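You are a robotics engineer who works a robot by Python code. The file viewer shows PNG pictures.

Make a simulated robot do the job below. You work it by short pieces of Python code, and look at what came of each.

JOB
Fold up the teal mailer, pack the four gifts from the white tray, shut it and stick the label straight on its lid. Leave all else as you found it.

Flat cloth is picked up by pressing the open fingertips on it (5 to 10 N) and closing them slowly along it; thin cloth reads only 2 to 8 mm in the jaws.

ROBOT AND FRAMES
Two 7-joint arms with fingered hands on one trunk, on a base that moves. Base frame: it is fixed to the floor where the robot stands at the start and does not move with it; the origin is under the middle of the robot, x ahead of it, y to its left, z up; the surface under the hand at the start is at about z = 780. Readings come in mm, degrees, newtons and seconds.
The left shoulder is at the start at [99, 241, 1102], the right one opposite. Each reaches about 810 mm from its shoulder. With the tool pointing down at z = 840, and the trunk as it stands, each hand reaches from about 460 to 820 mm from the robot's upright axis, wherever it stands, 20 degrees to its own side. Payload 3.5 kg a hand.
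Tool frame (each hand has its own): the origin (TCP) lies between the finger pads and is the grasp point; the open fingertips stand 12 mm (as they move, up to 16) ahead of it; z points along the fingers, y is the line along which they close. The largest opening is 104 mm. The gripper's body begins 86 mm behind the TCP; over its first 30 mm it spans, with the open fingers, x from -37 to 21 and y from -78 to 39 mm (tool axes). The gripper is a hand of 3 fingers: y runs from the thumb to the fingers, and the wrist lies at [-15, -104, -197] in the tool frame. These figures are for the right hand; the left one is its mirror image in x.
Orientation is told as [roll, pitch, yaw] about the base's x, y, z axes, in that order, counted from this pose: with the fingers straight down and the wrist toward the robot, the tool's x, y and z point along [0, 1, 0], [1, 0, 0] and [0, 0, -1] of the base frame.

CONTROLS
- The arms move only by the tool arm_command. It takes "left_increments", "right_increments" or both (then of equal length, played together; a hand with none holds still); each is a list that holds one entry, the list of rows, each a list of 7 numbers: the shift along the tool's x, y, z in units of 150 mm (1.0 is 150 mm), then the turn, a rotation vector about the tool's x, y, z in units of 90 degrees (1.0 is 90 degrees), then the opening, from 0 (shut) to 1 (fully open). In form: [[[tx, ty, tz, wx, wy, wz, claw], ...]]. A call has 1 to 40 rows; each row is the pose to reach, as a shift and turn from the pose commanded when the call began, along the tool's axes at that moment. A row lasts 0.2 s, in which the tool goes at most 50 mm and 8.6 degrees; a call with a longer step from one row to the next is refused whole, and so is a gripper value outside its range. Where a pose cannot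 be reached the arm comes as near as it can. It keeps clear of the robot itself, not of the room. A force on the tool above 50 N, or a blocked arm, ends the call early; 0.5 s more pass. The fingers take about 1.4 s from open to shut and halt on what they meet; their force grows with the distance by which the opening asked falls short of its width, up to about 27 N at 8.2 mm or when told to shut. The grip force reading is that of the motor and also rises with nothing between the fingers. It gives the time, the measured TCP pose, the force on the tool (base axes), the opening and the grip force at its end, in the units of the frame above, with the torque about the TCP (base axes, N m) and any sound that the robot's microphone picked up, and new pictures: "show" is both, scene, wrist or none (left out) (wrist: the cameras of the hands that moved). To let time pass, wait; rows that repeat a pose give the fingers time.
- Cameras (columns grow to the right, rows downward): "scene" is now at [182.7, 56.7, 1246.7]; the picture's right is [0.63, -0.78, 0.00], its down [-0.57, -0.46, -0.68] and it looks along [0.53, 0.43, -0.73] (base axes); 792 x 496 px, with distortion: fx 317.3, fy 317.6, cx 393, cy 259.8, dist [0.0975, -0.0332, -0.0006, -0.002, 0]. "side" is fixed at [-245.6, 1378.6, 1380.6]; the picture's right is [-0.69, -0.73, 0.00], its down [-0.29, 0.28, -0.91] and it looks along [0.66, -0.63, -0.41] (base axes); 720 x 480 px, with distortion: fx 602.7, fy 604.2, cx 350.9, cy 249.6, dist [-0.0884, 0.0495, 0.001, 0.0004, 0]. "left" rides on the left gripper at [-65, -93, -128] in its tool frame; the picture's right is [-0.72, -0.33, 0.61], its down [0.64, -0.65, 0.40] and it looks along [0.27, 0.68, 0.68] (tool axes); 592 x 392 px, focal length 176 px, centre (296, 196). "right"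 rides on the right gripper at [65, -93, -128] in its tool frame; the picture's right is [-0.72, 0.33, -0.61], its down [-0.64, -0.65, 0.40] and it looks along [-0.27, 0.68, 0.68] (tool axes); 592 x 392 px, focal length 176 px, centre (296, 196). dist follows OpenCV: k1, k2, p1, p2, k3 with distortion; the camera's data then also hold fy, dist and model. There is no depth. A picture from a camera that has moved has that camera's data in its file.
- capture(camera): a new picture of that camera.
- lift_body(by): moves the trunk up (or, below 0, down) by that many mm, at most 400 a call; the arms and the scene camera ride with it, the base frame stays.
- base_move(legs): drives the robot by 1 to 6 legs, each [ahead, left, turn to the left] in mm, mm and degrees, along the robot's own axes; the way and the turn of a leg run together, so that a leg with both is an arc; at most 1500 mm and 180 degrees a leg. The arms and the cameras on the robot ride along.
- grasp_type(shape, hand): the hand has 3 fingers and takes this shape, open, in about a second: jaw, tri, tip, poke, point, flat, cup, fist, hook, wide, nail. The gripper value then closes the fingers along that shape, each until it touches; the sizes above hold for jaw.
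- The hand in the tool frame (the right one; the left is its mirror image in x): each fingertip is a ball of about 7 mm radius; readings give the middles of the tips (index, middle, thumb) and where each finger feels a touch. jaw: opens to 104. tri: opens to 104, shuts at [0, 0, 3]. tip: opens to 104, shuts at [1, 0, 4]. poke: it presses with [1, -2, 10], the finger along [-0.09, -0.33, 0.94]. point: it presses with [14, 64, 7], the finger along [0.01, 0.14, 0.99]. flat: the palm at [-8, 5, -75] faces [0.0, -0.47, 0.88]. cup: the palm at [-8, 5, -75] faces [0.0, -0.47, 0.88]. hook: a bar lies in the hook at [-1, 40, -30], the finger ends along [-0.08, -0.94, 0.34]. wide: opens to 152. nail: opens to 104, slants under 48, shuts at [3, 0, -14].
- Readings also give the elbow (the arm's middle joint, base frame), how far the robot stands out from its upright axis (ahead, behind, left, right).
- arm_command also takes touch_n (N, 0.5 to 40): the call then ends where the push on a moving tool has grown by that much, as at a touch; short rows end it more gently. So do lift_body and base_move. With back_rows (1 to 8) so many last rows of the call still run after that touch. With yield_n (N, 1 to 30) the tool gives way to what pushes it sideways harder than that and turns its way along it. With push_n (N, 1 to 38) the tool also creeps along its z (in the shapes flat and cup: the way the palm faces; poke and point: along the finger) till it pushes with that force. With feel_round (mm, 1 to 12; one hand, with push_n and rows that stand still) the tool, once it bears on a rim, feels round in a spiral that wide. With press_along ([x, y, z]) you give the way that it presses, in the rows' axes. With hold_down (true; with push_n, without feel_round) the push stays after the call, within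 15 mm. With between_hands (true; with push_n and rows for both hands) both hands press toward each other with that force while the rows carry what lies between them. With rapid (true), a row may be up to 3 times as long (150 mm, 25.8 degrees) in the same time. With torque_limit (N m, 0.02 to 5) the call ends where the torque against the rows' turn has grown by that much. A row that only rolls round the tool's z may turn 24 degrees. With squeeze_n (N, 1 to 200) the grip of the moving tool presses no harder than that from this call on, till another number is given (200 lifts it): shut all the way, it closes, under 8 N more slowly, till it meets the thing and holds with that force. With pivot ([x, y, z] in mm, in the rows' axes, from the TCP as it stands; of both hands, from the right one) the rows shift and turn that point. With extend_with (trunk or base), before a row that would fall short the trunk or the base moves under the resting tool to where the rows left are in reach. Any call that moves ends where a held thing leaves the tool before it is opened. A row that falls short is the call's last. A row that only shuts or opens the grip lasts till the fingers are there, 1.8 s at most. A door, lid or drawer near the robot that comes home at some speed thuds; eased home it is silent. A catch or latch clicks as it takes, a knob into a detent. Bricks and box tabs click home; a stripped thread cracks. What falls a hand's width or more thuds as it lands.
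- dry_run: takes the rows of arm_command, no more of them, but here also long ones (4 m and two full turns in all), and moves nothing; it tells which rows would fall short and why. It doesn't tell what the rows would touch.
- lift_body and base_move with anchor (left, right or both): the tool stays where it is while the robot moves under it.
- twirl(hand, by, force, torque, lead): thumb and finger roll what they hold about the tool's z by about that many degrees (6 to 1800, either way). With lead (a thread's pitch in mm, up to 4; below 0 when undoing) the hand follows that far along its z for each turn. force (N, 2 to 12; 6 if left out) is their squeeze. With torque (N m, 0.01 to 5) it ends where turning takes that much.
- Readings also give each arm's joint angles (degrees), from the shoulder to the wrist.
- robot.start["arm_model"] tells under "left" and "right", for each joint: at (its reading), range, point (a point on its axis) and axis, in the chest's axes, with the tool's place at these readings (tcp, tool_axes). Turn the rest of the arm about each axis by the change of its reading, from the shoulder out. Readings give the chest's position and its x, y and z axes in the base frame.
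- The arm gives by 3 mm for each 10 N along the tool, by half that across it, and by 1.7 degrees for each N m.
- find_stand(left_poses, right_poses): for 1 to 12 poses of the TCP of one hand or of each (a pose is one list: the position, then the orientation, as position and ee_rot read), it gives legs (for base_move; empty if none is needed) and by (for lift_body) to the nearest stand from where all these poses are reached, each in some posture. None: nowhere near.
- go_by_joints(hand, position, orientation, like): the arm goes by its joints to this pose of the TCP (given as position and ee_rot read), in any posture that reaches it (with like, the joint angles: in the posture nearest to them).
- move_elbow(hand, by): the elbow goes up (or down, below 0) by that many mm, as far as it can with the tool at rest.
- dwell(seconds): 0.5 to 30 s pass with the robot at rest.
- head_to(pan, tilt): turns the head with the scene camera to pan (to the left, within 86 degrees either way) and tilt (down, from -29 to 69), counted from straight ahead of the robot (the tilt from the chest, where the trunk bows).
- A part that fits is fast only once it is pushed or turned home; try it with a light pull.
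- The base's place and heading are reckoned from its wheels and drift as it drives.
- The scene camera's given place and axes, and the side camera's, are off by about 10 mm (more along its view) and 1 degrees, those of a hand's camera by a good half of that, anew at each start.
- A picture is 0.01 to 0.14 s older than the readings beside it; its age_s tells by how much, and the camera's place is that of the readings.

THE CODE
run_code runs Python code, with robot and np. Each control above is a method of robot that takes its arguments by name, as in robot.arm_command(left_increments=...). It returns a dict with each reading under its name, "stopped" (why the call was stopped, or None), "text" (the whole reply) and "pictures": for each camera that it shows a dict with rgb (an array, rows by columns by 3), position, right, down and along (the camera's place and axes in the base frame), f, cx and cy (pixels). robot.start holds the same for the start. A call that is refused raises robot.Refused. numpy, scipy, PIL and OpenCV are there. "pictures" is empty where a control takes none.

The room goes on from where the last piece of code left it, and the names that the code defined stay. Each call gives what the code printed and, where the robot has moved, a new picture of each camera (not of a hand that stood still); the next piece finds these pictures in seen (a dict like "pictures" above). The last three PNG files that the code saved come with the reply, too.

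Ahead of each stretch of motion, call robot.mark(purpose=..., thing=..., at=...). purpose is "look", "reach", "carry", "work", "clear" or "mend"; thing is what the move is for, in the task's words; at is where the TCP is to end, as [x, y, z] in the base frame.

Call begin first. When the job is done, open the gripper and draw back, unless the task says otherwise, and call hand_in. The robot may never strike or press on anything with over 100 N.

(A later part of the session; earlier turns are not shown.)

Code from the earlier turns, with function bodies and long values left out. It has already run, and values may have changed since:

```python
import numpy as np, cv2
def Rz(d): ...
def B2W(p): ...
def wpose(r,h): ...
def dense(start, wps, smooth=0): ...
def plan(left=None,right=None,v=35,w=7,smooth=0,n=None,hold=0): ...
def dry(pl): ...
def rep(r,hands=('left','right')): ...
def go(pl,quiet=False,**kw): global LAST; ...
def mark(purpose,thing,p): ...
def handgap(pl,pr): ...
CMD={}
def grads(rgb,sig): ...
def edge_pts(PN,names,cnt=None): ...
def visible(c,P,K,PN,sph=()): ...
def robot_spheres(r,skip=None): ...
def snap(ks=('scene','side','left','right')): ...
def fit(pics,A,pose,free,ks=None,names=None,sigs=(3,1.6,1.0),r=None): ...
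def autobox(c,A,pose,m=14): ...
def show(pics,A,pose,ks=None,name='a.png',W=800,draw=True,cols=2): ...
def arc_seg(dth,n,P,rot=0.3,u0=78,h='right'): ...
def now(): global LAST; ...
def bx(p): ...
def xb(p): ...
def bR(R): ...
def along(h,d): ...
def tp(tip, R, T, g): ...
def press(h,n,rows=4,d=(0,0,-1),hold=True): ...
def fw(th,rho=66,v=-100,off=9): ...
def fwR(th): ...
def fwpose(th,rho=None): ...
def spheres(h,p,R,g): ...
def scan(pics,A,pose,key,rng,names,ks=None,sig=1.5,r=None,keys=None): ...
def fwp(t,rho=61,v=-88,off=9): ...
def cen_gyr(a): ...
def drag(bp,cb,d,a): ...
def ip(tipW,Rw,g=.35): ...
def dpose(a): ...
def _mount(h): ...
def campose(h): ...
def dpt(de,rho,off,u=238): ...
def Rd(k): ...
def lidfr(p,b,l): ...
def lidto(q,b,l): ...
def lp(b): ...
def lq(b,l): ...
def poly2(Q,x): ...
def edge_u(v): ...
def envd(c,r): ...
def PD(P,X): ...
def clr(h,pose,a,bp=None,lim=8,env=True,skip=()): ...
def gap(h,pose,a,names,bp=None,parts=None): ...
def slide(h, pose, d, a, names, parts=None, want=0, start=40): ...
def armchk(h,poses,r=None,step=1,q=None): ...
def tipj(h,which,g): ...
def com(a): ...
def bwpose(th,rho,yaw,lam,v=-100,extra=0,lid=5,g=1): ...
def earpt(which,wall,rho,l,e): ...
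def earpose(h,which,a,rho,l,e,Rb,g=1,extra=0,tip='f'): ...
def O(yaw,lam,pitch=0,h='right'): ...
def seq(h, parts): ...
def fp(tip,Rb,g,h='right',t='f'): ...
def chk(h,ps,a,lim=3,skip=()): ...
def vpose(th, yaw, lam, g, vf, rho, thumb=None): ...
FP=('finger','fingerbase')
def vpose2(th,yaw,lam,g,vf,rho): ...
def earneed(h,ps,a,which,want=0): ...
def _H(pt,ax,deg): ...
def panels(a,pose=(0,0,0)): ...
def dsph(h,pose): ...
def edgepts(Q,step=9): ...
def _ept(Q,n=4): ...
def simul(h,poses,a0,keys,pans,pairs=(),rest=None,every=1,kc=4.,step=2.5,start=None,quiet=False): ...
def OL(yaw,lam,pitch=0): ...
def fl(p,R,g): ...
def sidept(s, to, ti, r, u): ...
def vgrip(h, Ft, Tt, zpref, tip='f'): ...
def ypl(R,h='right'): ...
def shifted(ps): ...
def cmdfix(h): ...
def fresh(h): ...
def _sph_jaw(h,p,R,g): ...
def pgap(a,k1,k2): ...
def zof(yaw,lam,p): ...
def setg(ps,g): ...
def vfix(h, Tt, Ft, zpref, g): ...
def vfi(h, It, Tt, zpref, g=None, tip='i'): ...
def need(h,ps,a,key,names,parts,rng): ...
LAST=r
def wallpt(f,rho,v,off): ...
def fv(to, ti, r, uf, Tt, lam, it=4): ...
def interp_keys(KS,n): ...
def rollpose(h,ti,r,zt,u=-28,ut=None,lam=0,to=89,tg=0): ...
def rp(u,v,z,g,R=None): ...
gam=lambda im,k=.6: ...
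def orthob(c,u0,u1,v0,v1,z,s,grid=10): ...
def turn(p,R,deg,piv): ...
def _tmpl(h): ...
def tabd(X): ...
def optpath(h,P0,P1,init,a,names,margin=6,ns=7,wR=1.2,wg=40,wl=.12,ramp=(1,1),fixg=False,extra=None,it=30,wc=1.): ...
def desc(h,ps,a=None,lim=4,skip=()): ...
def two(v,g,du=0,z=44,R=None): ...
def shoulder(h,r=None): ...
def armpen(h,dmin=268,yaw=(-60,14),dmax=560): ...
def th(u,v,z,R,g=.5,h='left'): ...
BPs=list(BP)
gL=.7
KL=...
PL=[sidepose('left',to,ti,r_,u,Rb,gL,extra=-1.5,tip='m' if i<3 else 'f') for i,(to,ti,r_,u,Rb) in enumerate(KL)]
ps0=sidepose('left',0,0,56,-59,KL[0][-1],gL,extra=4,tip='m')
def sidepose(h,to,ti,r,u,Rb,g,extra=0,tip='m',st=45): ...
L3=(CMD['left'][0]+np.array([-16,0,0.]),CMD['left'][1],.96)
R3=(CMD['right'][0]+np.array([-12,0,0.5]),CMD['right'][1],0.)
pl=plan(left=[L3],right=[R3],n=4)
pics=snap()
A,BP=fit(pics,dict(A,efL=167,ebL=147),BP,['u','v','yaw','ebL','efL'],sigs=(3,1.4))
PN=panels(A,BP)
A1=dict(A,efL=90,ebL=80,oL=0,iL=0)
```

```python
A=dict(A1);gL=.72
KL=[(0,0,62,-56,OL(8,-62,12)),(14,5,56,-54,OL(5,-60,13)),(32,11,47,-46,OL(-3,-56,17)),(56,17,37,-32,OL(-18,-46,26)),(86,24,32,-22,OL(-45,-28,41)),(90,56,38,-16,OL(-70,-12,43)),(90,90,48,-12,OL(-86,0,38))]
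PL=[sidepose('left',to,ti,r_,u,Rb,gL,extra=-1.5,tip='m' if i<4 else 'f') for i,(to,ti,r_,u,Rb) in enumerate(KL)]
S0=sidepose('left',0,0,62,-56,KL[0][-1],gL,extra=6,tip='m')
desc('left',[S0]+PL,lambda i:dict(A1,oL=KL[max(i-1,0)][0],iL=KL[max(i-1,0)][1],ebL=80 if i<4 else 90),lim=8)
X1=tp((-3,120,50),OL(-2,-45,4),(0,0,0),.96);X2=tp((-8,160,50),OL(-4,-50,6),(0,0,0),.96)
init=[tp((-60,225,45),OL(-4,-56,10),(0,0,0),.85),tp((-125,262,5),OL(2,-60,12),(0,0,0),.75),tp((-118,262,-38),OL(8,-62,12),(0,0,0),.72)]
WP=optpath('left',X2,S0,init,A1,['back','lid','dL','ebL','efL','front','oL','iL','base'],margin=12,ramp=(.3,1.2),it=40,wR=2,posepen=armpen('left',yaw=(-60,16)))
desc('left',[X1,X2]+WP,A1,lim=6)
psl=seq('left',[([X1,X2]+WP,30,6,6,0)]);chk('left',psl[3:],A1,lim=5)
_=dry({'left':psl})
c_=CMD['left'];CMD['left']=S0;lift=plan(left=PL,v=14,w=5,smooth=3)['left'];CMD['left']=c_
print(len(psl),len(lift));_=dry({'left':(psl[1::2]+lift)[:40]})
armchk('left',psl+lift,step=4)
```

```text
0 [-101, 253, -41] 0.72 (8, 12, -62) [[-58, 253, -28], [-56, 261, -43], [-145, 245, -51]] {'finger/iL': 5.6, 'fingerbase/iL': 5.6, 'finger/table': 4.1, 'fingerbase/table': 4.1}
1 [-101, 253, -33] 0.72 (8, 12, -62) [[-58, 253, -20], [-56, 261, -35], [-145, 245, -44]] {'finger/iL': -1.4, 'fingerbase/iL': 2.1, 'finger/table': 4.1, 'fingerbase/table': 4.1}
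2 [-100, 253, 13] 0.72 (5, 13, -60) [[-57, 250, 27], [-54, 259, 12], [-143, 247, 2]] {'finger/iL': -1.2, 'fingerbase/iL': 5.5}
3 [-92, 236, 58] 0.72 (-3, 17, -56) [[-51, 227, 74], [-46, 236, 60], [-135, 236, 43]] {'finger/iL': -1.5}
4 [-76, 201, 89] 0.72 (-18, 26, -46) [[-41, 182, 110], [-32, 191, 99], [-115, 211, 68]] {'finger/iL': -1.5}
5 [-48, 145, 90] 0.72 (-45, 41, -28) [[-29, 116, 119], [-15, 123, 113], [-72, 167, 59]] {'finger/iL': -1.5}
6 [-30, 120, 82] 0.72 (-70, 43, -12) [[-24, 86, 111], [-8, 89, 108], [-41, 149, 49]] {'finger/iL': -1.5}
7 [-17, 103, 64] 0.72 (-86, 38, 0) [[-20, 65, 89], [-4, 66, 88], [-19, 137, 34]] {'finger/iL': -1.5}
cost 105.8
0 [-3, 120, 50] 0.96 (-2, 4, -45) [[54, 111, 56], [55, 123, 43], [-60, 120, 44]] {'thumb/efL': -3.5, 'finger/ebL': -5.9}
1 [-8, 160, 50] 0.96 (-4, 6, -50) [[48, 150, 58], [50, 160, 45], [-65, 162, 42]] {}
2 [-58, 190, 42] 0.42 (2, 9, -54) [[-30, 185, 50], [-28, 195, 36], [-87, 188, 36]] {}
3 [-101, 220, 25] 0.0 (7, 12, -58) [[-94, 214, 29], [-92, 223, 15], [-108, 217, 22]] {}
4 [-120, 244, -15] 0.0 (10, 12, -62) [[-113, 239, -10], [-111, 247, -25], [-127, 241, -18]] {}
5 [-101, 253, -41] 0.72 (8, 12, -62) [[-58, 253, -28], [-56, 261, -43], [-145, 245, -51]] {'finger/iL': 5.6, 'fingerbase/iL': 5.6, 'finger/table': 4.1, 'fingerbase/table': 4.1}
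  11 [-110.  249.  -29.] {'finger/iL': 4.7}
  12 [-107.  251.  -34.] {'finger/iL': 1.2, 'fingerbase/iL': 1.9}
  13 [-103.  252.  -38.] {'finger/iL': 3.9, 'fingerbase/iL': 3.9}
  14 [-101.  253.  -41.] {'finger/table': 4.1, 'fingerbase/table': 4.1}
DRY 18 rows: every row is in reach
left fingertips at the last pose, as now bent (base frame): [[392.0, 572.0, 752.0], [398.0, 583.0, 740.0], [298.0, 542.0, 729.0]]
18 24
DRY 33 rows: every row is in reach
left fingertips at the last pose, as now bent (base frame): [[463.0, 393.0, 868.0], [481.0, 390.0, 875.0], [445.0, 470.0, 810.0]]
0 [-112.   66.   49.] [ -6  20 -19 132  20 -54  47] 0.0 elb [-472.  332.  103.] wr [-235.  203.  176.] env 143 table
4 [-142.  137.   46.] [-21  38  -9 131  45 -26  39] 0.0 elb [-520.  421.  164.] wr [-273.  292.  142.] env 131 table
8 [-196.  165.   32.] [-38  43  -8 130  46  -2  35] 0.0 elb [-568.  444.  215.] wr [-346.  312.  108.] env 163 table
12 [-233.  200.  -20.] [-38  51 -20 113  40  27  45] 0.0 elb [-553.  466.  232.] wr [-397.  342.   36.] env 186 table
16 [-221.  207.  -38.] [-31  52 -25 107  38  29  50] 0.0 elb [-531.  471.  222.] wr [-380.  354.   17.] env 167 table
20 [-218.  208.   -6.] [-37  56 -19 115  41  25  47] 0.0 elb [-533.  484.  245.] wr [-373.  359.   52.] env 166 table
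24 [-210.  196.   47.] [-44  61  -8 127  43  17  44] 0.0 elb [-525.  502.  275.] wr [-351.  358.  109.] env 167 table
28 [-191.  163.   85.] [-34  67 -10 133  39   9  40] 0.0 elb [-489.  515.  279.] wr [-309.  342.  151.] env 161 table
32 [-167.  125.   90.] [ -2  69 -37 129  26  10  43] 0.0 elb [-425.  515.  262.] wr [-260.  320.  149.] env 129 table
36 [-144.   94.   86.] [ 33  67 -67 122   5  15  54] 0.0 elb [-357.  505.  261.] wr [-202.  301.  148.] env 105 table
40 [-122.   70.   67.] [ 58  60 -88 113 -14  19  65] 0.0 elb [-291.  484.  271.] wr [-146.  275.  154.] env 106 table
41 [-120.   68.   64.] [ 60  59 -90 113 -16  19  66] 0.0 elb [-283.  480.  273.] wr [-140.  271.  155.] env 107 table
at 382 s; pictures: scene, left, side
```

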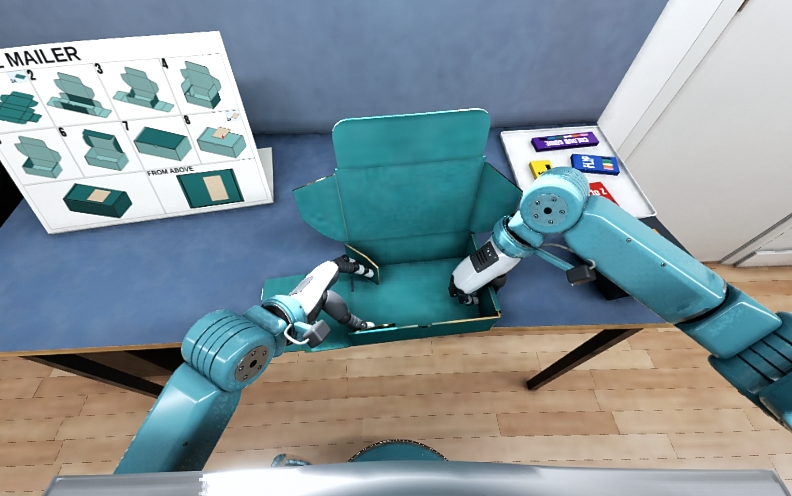

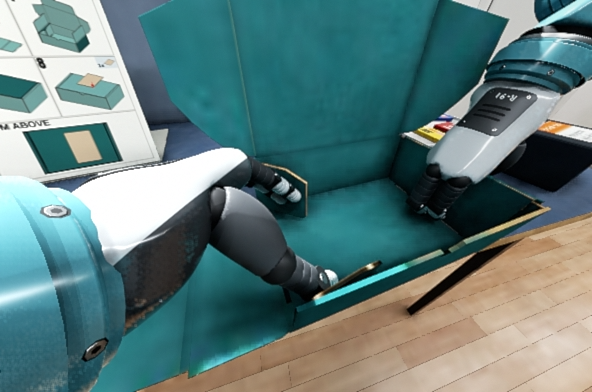

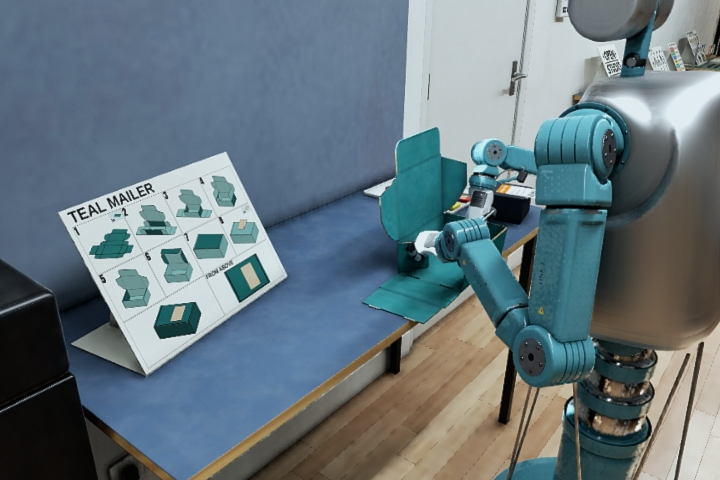

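```python
rr=robot.dry_run(left_increments=[[[0,0,0,0,0,0,.96]]]);print(rr['text'])
import re
T_=B2W(np.array(eval(re.search(r'left fingertips at the last pose[^:]*: (\[\[.*?\]\])',rr['text']).group(1))));print(np.round([xb(t) for t in T_]))
init=[tp((-70,215,45),OL(0,-56,10),(0,0,0),.82),tp((-135,252,10),OL(5,-60,12),(0,0,0),.72),tp((-128,258,-40),OL(8,-62,12),(0,0,0),.72)]
WP=optpath('left',X2,S0,init,A1,['back','lid','dL','ebL','efL','front','oL','iL','base'],margin=13,ramp=(.3,1.0),it=40,wR=2,posepen=armpen('left',yaw=(-60,16)),fixg=True,wc=1.5)
WP=[(p,R,g_) for (p,R,_),g_ in zip(WP,(.82,.72,.72,.72))]
desc('left',[X1,X2]+WP,A1,lim=6)
psl=seq('left',[([X1,X2]+WP[:-1],32,6,6,0),(WP[-1:],10,6,0,0)]);chk('left',psl[3:],A1,lim=5);print(len(psl))
_=dry({'left':psl})
```

```text
every row is in reach
left fingertips at the last pose, as now bent (base frame): [[514.0, 419.0, 831.0], [520.0, 434.0, 821.0], [414.0, 404.0, 826.0]]
[[ 35.  77.  51.]
 [ 44.  91.  41.]
 [-66.  83.  46.]]
cost 139.3
0 [-3, 120, 50] 0.96 (-2, 4, -45) [[54, 111, 56], [55, 123, 43], [-60, 120, 44]] {'thumb/efL': -3.5, 'finger/ebL': -5.9}
1 [-8, 160, 50] 0.96 (-4, 6, -50) [[48, 150, 58], [50, 160, 45], [-65, 162, 42]] {}
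2 [-79, 189, 37] 0.82 (2, 12, -54) [[-30, 184, 50], [-28, 194, 37], [-128, 185, 25]] {}
3 [-136, 216, 16] 0.72 (7, 16, -59) [[-93, 216, 32], [-91, 225, 17], [-179, 209, 3]] {}
4 [-144, 240, -25] 0.72 (10, 14, -63) [[-101, 242, -10], [-99, 250, -25], [-187, 230, -36]] {}
5 [-101, 253, -41] 0.72 (8, 12, -62) [[-58, 253, -28], [-56, 261, -43], [-145, 245, -51]] {'finger/iL': 5.6, 'fingerbase/iL': 5.6, 'finger/table': 4.1, 'fingerbase/table': 4.1}
  10 [-113.  249.  -36.] {'finger/iL': 2.4, 'fingerbase/iL': 3.3}
  11 [-105.  252.  -39.] {'finger/iL': 3.8, 'fingerbase/iL': 3.8}
  12 [-101.  253.  -41.] {'finger/table': 4.1, 'fingerbase/table': 4.1}
16
DRY 16 rows: every row is in reach
left fingertips at the last pose, as now bent (base frame): [[391.0, 572.0, 751.0], [398.0, 583.0, 740.0], [297.0, 541.0, 730.0]]
at 386 s; pictures: scene, side
```

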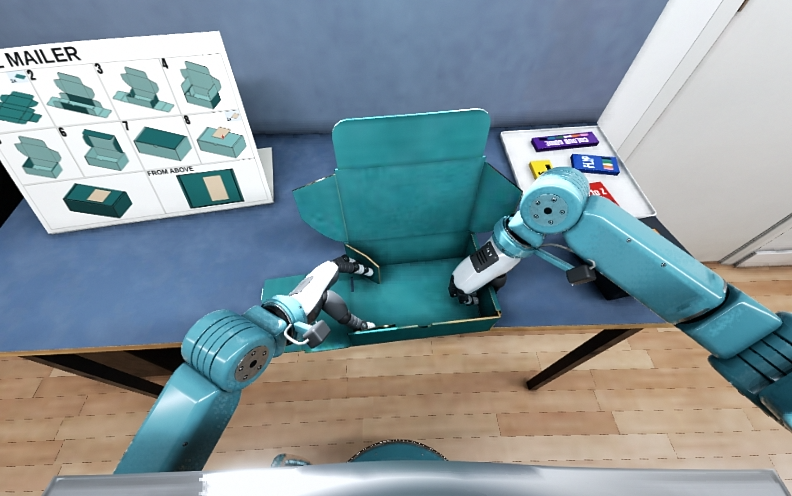

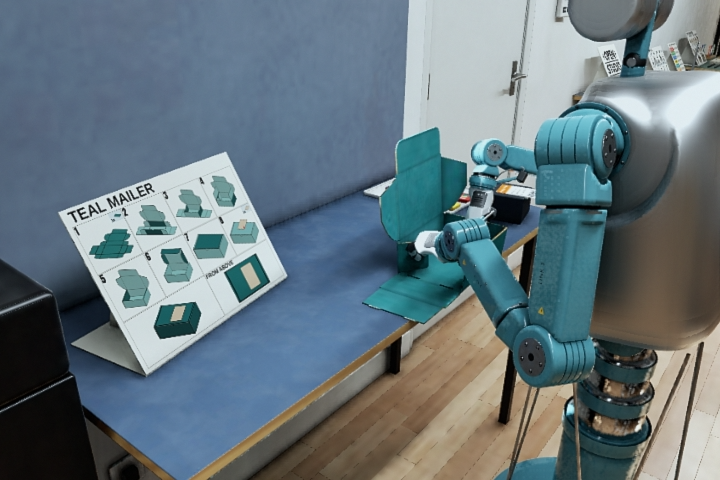

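```python
WP[2]=tp((-142,248,-41),OL(9,-62,13),(0,0,0),.72)
psl=seq('left',[([X1,X2]+WP[:-1],32,6,6,0),(WP[-1:],11,6,0,0)]);chk('left',psl[3:],A1,lim=5);print(len(psl))
pm,Rm=wpose(LAST,'right');pr=(np.r_[CMD['right'][0][:2],CMD['right'][0][2]-12],CMD['right'][1],0.)
psr=plan(right=[pr],n=2)['right'];psr+=[pr]*(len(psl)-2)
mark('reach','teal mailer: left side wall',psl[-1][0])
r=go({'left':psl,'right':psr})
pics=snap()
A,BP=fit(pics,A1,BP,['u','v','yaw','f','b','ebL','efL'],sigs=(3,1.4))
show(pics,A,BP);desc('left',[wpose(LAST,'left')+(.72,)],A,lim=12)
```

```text
11 [-101.  253.  -41.] {'finger/table': 4.1, 'fingerbase/table': 4.1}
15
t 390.5 stopped: None | left joints allow a turn about the tool's z of: [280.0, -170.0] / right joints allow a turn about the tool's z of: [160.0, -160.0]
  left p [-220.6  207.3  -42.6] err [-1.4 -0.9 -2.1] 0.3 F [0.7 0.8 0.3] M [ 0.01 -0.    0.  ] w 76.8 0.1 
     tips [[-178.6, 211.2, -29.9], [-176.1, 220.9, -44.4], [-261.7, 194.3, -53.6]] q [-30, 52, -26, 107, 38, 28, 50] elb [-529.  467.  219.]
  right p [ -96.5 -145.4   12.7] err [ 4.6  1.8 11.9] 0.7 F [ 2.7 -2.  27.7] M [ 0.21 -0.02 -0.11] w 10.3 26.2 {'right_touch': [[6.2, 3.0, 4.0], [-9.6, 1.7, 1.4], [3.7, -6.8, 0.3]]}
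     tips [[-105.0, -141.1, 10.7], [-88.1, -137.8, 11.8], [-97.2, -158.1, 13.6]] q [43, 34, -47, 106, 66, -88, -50] elb [-270. -391.  182.]
fit {'f': 87.0, 'efL': 100.9, 'dR': 45.0, 'b': 81.6, 'lid': 2.2, 'efR': 91.0, 'ebR': 91.0, 'ebL': 78.2, 'dL': 3.8, 'oR': 90.0, 'iR': 180.0, 'oL': 0.0, 'iL': 0.0} [-92.54, -32.47, 6.03] 1695
0 [-102, 252, -43] 0.72 (8, 12, -62) [[-59, 252, -30], [-57, 260, -44], [-145, 244, -53]] {'finger/iL': 6.2, 'fingerbase/iL': 6.2, 'finger/table': 5.7, 'fingerbase/table': 5.7}
at 391 s; pictures: scene, left, side, a.png
```

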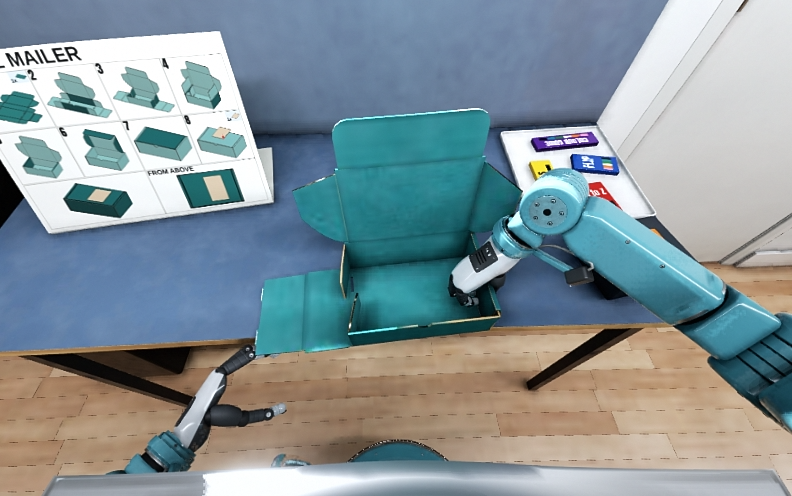

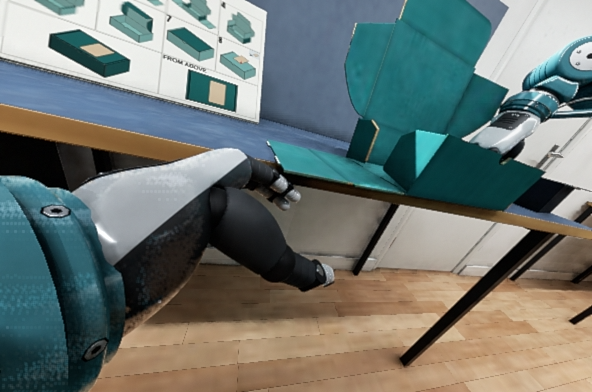

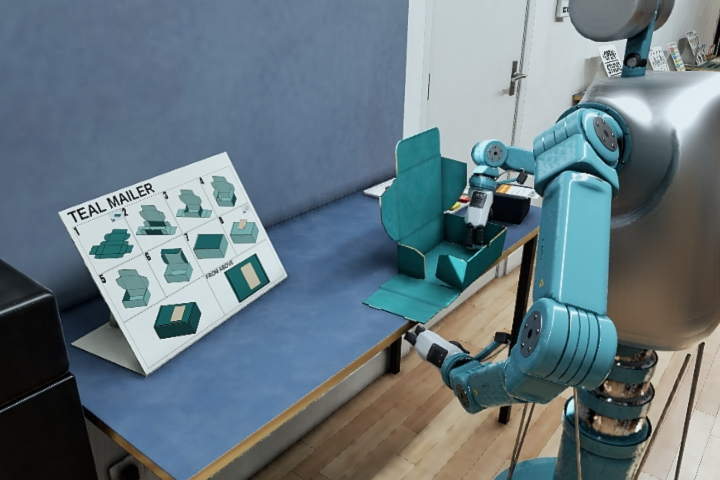

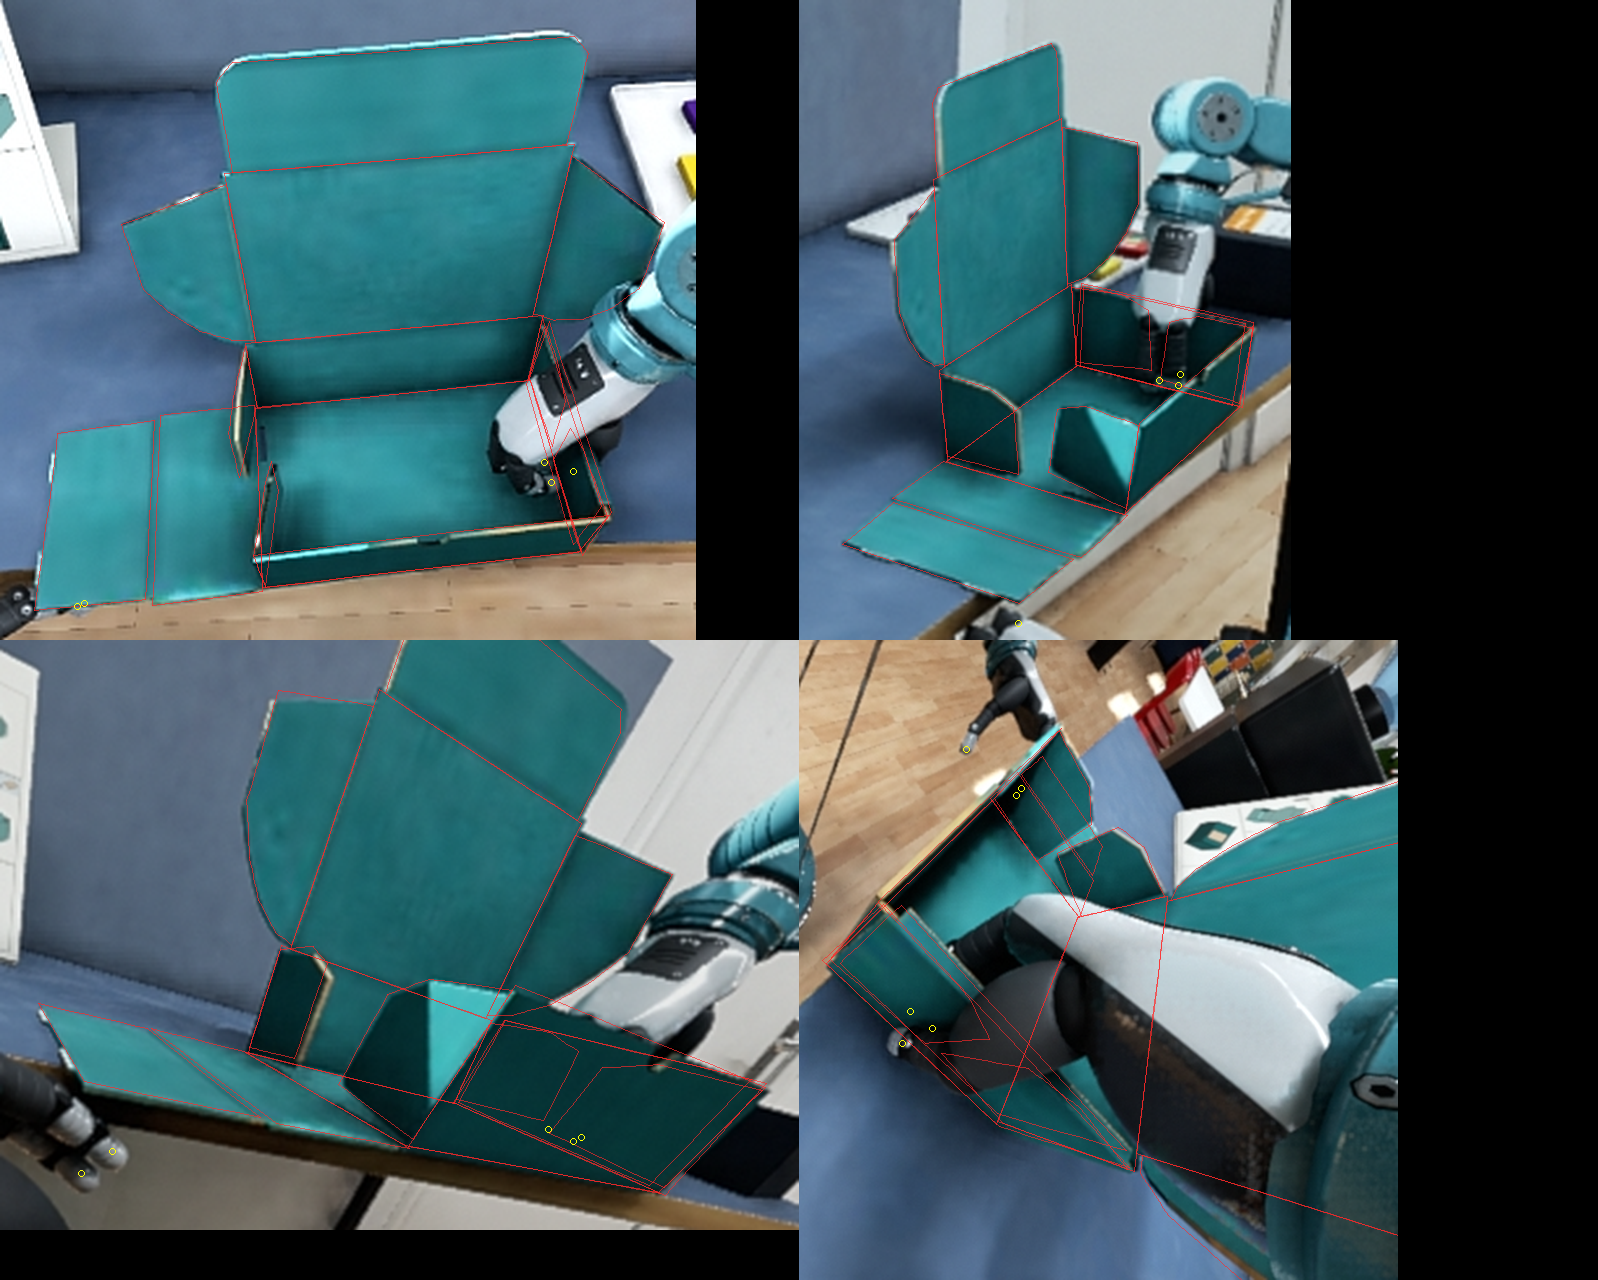

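```python
A['efL']=99.
PL=[sidepose('left',to,ti,r_,u,Rb,gL,extra=-1.5,tip='m' if i<4 else 'f') for i,(to,ti,r_,u,Rb) in enumerate(KL)]
out,rest=simul('left',PL,A,['oL','iL','ebL'],['oL','iL','dL','front'],pairs=[('ebL','oL')],start=CMD['left'],step=5)
lift=plan(left=PL,v=14,w=5,smooth=3)['left'];_=dry({'left':lift})
armchk('left',lift,step=4)
print(min(handgap(p,CMD['right']) for p in lift))
```

```text
0 [-101.  253.  -33.] 0.72 {'oL': 0, 'iL': 0, 'ebL': 78} {}
1 [-100.  253.   13.] 0.72 {'oL': 13, 'iL': 8, 'ebL': 78} {'finger/iL': 0.3}
2 [-92. 236.  58.] 0.72 {'oL': 33, 'iL': 11, 'ebL': 78} {'finger/iL': 0.6}
3 [-76. 201.  89.] 0.72 {'oL': 57, 'iL': 15, 'ebL': 83} {'finger/iL': 0.9, 'ebL/oL': 0.1}
4 [-48. 145.  90.] 0.72 {'oL': 88, 'iL': 19, 'ebL': 90} {'finger/iL': 1.4, 'ebL/oL': 0.2}
5 [-30. 120.  82.] 0.72 {'oL': 90, 'iL': 57, 'ebL': 90} {'finger/iL': 2.9, 'ebL/oL': 1.1}
6 [-17. 103.  64.] 0.72 {'oL': 87, 'iL': 94, 'ebL': 89} {'finger/iL': 3.0, 'ebL/oL': 0.2}
DRY 24 rows: every row is in reach
left fingertips at the last pose, as now bent (base frame): [[462.0, 396.0, 867.0], [478.0, 400.0, 868.0], [448.0, 465.0, 813.0]]
0 [-220.  208.  -33.] [-32  52 -24 109  38  28  50] 0.0 elb [-533.  474.  225.] wr [-379.  356.   23.] env 167 table
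4 [-217.  205.   21.] [-42  58 -13 122  42  20  46] 0.0 elb [-536.  493.  260.] wr [-367.  360.   82.] env 169 table
8 [-203.  182.   67.] [-41  63  -7 131  41  12  42] 0.0 elb [-514.  509.  277.] wr [-334.  352.  131.] env 165 table
12 [-180.  144.   89.] [-19  68 -22 132  33   8  40] 0.0 elb [-459.  518.  268.] wr [-286.  331.  153.] env 147 table
16 [-156.  107.   90.] [ 14  68 -51 126  17  11  46] 0.0 elb [-395.  511.  255.] wr [-236.  308.  147.] env 116 table
20 [-133.   82.   80.] [ 47  63 -79 117  -4  18  60] 0.0 elb [-323.  497.  265.] wr [-172.  292.  150.] env 102 table
23 [-120.   68.   64.] [ 61  58 -91 113 -15  19  65] 0.0 elb [-282.  481.  274.] wr [-141.  271.  155.] env 107 table
(104.1, 'finger', 'palm')
at 391 s; pictures: scene, side
```

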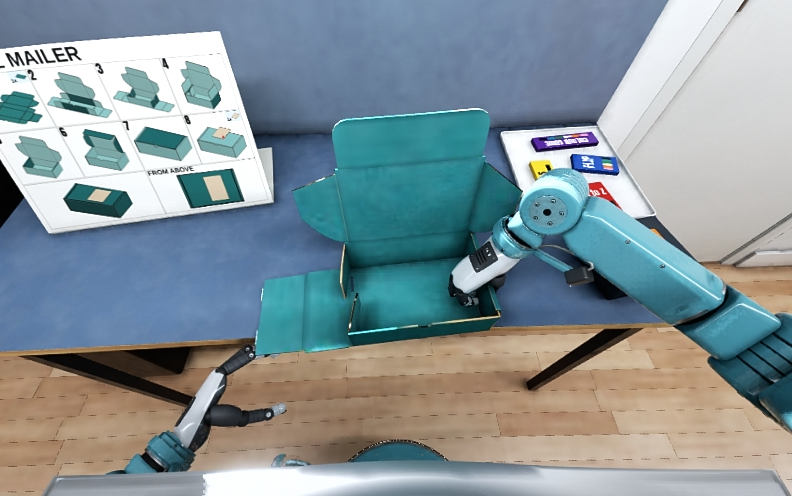

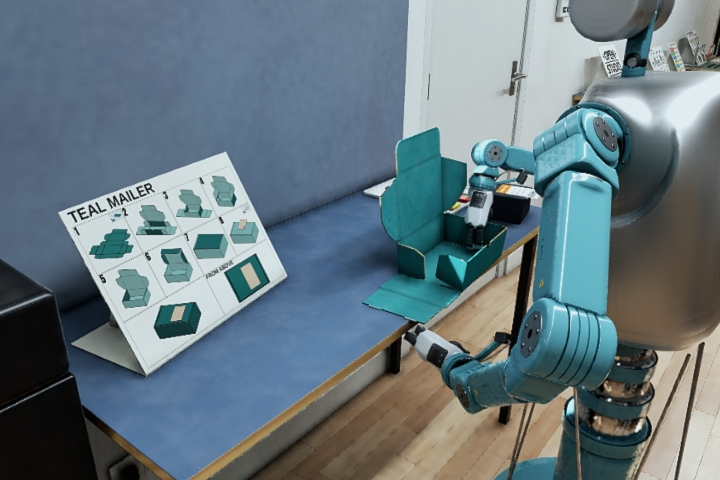

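```python
KB=[(95,49,42,3),(120,52,38,0),(145,55,31,0),(165,58,23,0),(180,60,19,0)]
PB=[rollpose('left',ti,r_,zt,u=-12,ut=-14,tg=tg) for ti,r_,zt,tg in KB]
desc('left',PB,lambda i:dict(A,oL=89,iL=KB[i][0],efL=90,ebL=90),lim=4)
fin=tp((-13,115,15),OL(-90,0,-14),(0,0,0),0.)
allp=lift[1::2]+[PL[-1]]+PB+[fin]
_=dry({'left':allp})
c_=CMD['left'];CMD['left']=PL[-1];roll=plan(left=PB+[fin],v=8,w=5)['left'];CMD['left']=c_
armchk('left',lift+roll,step=3);print([handgap(p,CMD['right']) for p in PB[::2]+[fin]])
```

```text
0 [-14, 99, 67] 0.61 (-90, 35, 1) [[-21, 65, 86], [-3, 65, 86], [-14, 130, 42]] {'thumb/oL': 3.3, 'finger/iL': -0.2}
1 [-14, 97, 53] 0.5 (-90, 23, 1) [[-21, 65, 63], [-3, 64, 63], [-14, 127, 38]] {'thumb/efL': 3.0, 'thumb/oL': 0.3, 'finger/iL': -0.1}
2 [-14, 101, 39] 0.36 (-91, 11, 1) [[-20, 75, 40], [-3, 74, 40], [-14, 127, 31]] {'thumb/efL': 2.8, 'thumb/oL': 0.3, 'finger/iL': -0.0}
3 [-14, 108, 27] 0.21 (-91, 5, 0) [[-20, 89, 26], [-3, 89, 25], [-14, 126, 23]] {'thumb/efL': 2.7, 'thumb/oL': 0.3, 'finger/iL': 0.0}
4 [-14, 115, 22] 0.07 (-91, 1, 0) [[-20, 104, 19], [-3, 104, 18], [-14, 126, 19]] {'thumb/efL': 2.6, 'finger/efL': 2.8, 'thumb/oL': 0.3, 'finger/iL': 0.1}
DRY 19 rows: every row is in reach
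left fingertips at the last pose, as now bent (base frame): [[461.0, 404.0, 780.0], [478.0, 406.0, 780.0], [449.0, 489.0, 803.0]]
0 [-220.  208.  -33.] [-32  52 -24 109  38  28  50] 0.0 elb [-533.  474.  225.] wr [-379.  356.   23.] env 167 table
3 [-219.  208.    9.] [-40  56 -15 119  42  22  46] 0.0 elb [-538.  489.  253.] wr [-372.  360.   68.] env 169 table
6 [-211.  196.   47.] [-43  61  -8 127  42  16  44] 0.0 elb [-528.  502.  273.] wr [-353.  358.  109.] env 168 table
9 [-198.  173.   76.] [-38  65  -8 132  40  10  41] 0.0 elb [-503.  512.  276.] wr [-322.  347.  141.] env 163 table
12 [-180.  144.   89.] [-19  68 -22 132  33   8  40] 0.0 elb [-459.  518.  268.] wr [-286.  331.  153.] env 147 table
15 [-162.  116.   90.] [  6  68 -45 128  21  11  44] 0.0 elb [-411.  514.  257.] wr [-248.  314.  148.] env 122 table
18 [-145.   94.   86.] [ 33  67 -67 122   6  15  54] 0.0 elb [-357.  506.  260.] wr [-203.  301.  148.] env 105 table
21 [-128.   76.   73.] [ 53  61 -84 115  -9  19  62] 0.0 elb [-306.  491.  268.] wr [-158.  284.  152.] env 104 table
24 [-119.   66.   66.] [ 65  57 -95 112 -17  20  68] 0.0 elb [-271.  478.  282.] wr [-132.  267.  162.] env 114 table
27 [-117.   62.   53.] [  92   49 -121  115  -23    9   84] 0.0 elb [-214.  452.  346.] wr [-122.  235.  195.] env 147 table
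30 [-118.   69.   35.] [ 109   35 -141  116  -18    1   93] 0.0 elb [-168.  396.  410.] wr [-117.  204.  213.] env 165 table
33 [-118.   80.   20.] [ 113   26 -144  113  -87    7  169] 4.2 elb [-152.  358.  432.] wr [-106.  180.  221.] env 173 table
34 [-118.   80.   18.] [ 114   23 -144  112  -83   10  169] 7.6 elb [-146.  340.  439.] wr [-100.  164.  226.] env 178 table
35 [-118.   80.   16.] [ 115   19 -144  110  -79   14  169] 10.7 elb [-141.  321.  444.] wr [-95. 147. 230.] env 182 table
36 [-118.   81.   15.] [ 115   17 -144  109  -78   16  169] 12.1 elb [-139.  311.  447.] wr [-92. 138. 231.] env 183 table
[(104.2, 'finger', 'palm'), (102.6, 'finger', 'palm'), (115.4, 'palm', 'palm'), (93.1, 'palm', 'palm')]
at 391 s; pictures: scene, side
```

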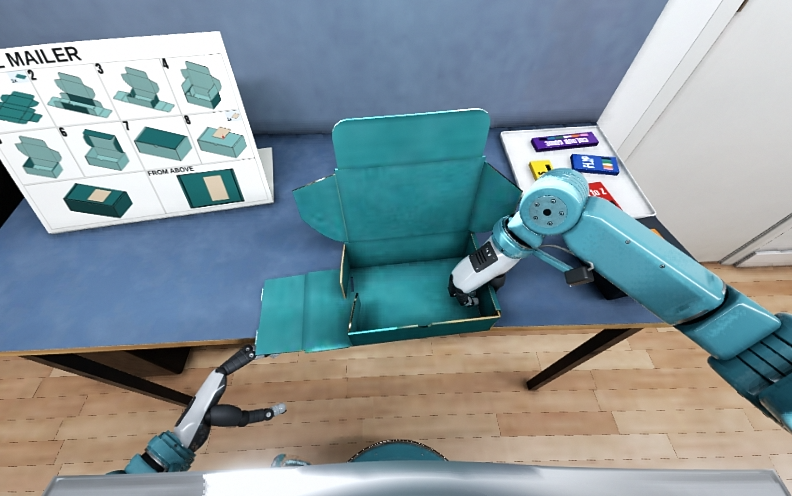

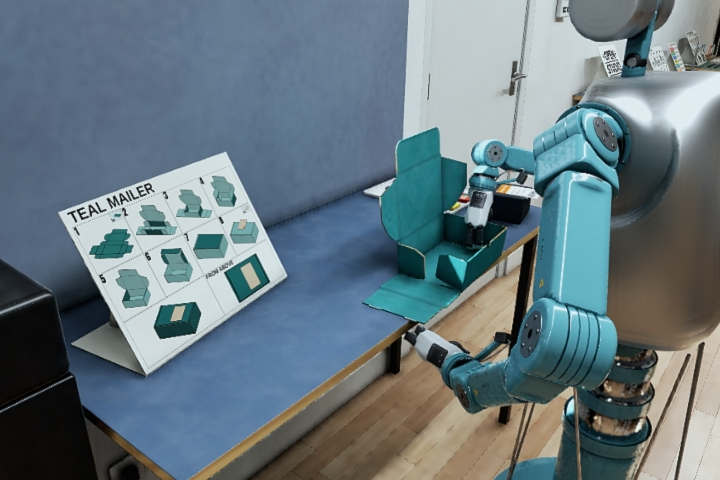

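```python
pl=plan(left=PL[:5],v=15,w=5.5,smooth=3)
mark('work','teal mailer: left side wall',PL[4][0])
r=go(pl);rep(r,('right',))
pics=snap()
A,BP=fit(pics,dict(A,oL=86,iL=22,ebL=89),BP,['u','v','yaw','oL','iL'],sigs=(4,2,1.3))
show(pics,A,BP)
```

```text
t 394.3 stopped: None | left joints allow a turn about the tool's z of: [220.0, -50.0]
  left p [-156.8  106.2   91.2] err [-1.1 -0.4  1.2] 0.4 F [-1.3  1.6  0.1] M [-0.02 -0.01  0.05] w 75.6 0.0 {'left_touch': [[-8.7, 47.2, 10.9], None, None]}
     tips [[-135.5, 79.7, 119.0], [-120.9, 88.3, 114.6], [-182.3, 125.0, 59.9]] q [14, 68, -52, 126, 19, 11, 43] elb [-394.  511.  254.]
t 394.3 stopped: None | left joints allow a turn about the tool's z of: [220.0, -50.0]
  right p [ -96.6 -145.3   12.7] err [ 4.6  1.9 11.9] 0.6 F [ 2.7 -3.5 28.6] M [ 0.28  0.01 -0.07] w 10.3 26.9 {'right_touch': [[6.0, 4.1, 3.9], [-10.3, 0.8, 2.0], [3.0, -6.7, 1.5]]}
     tips [[-105.1, -141.0, 10.7], [-88.2, -137.7, 11.7], [-97.2, -158.0, 13.6]] q [43, 34, -47, 106, 66, -88, -50] elb [-270. -391.  182.]
fit {'f': 87.0, 'efL': 99.0, 'dR': 45.0, 'b': 81.6, 'lid': 2.2, 'efR': 91.0, 'ebR': 91.0, 'ebL': 89.0, 'dL': 3.8, 'oR': 90.0, 'iR': 180.0, 'oL': 88.7, 'iL': 22.1} [-92.5, -33.07, 6.11] 1222
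at 394 s; pictures: scene, left, side, a.png
```

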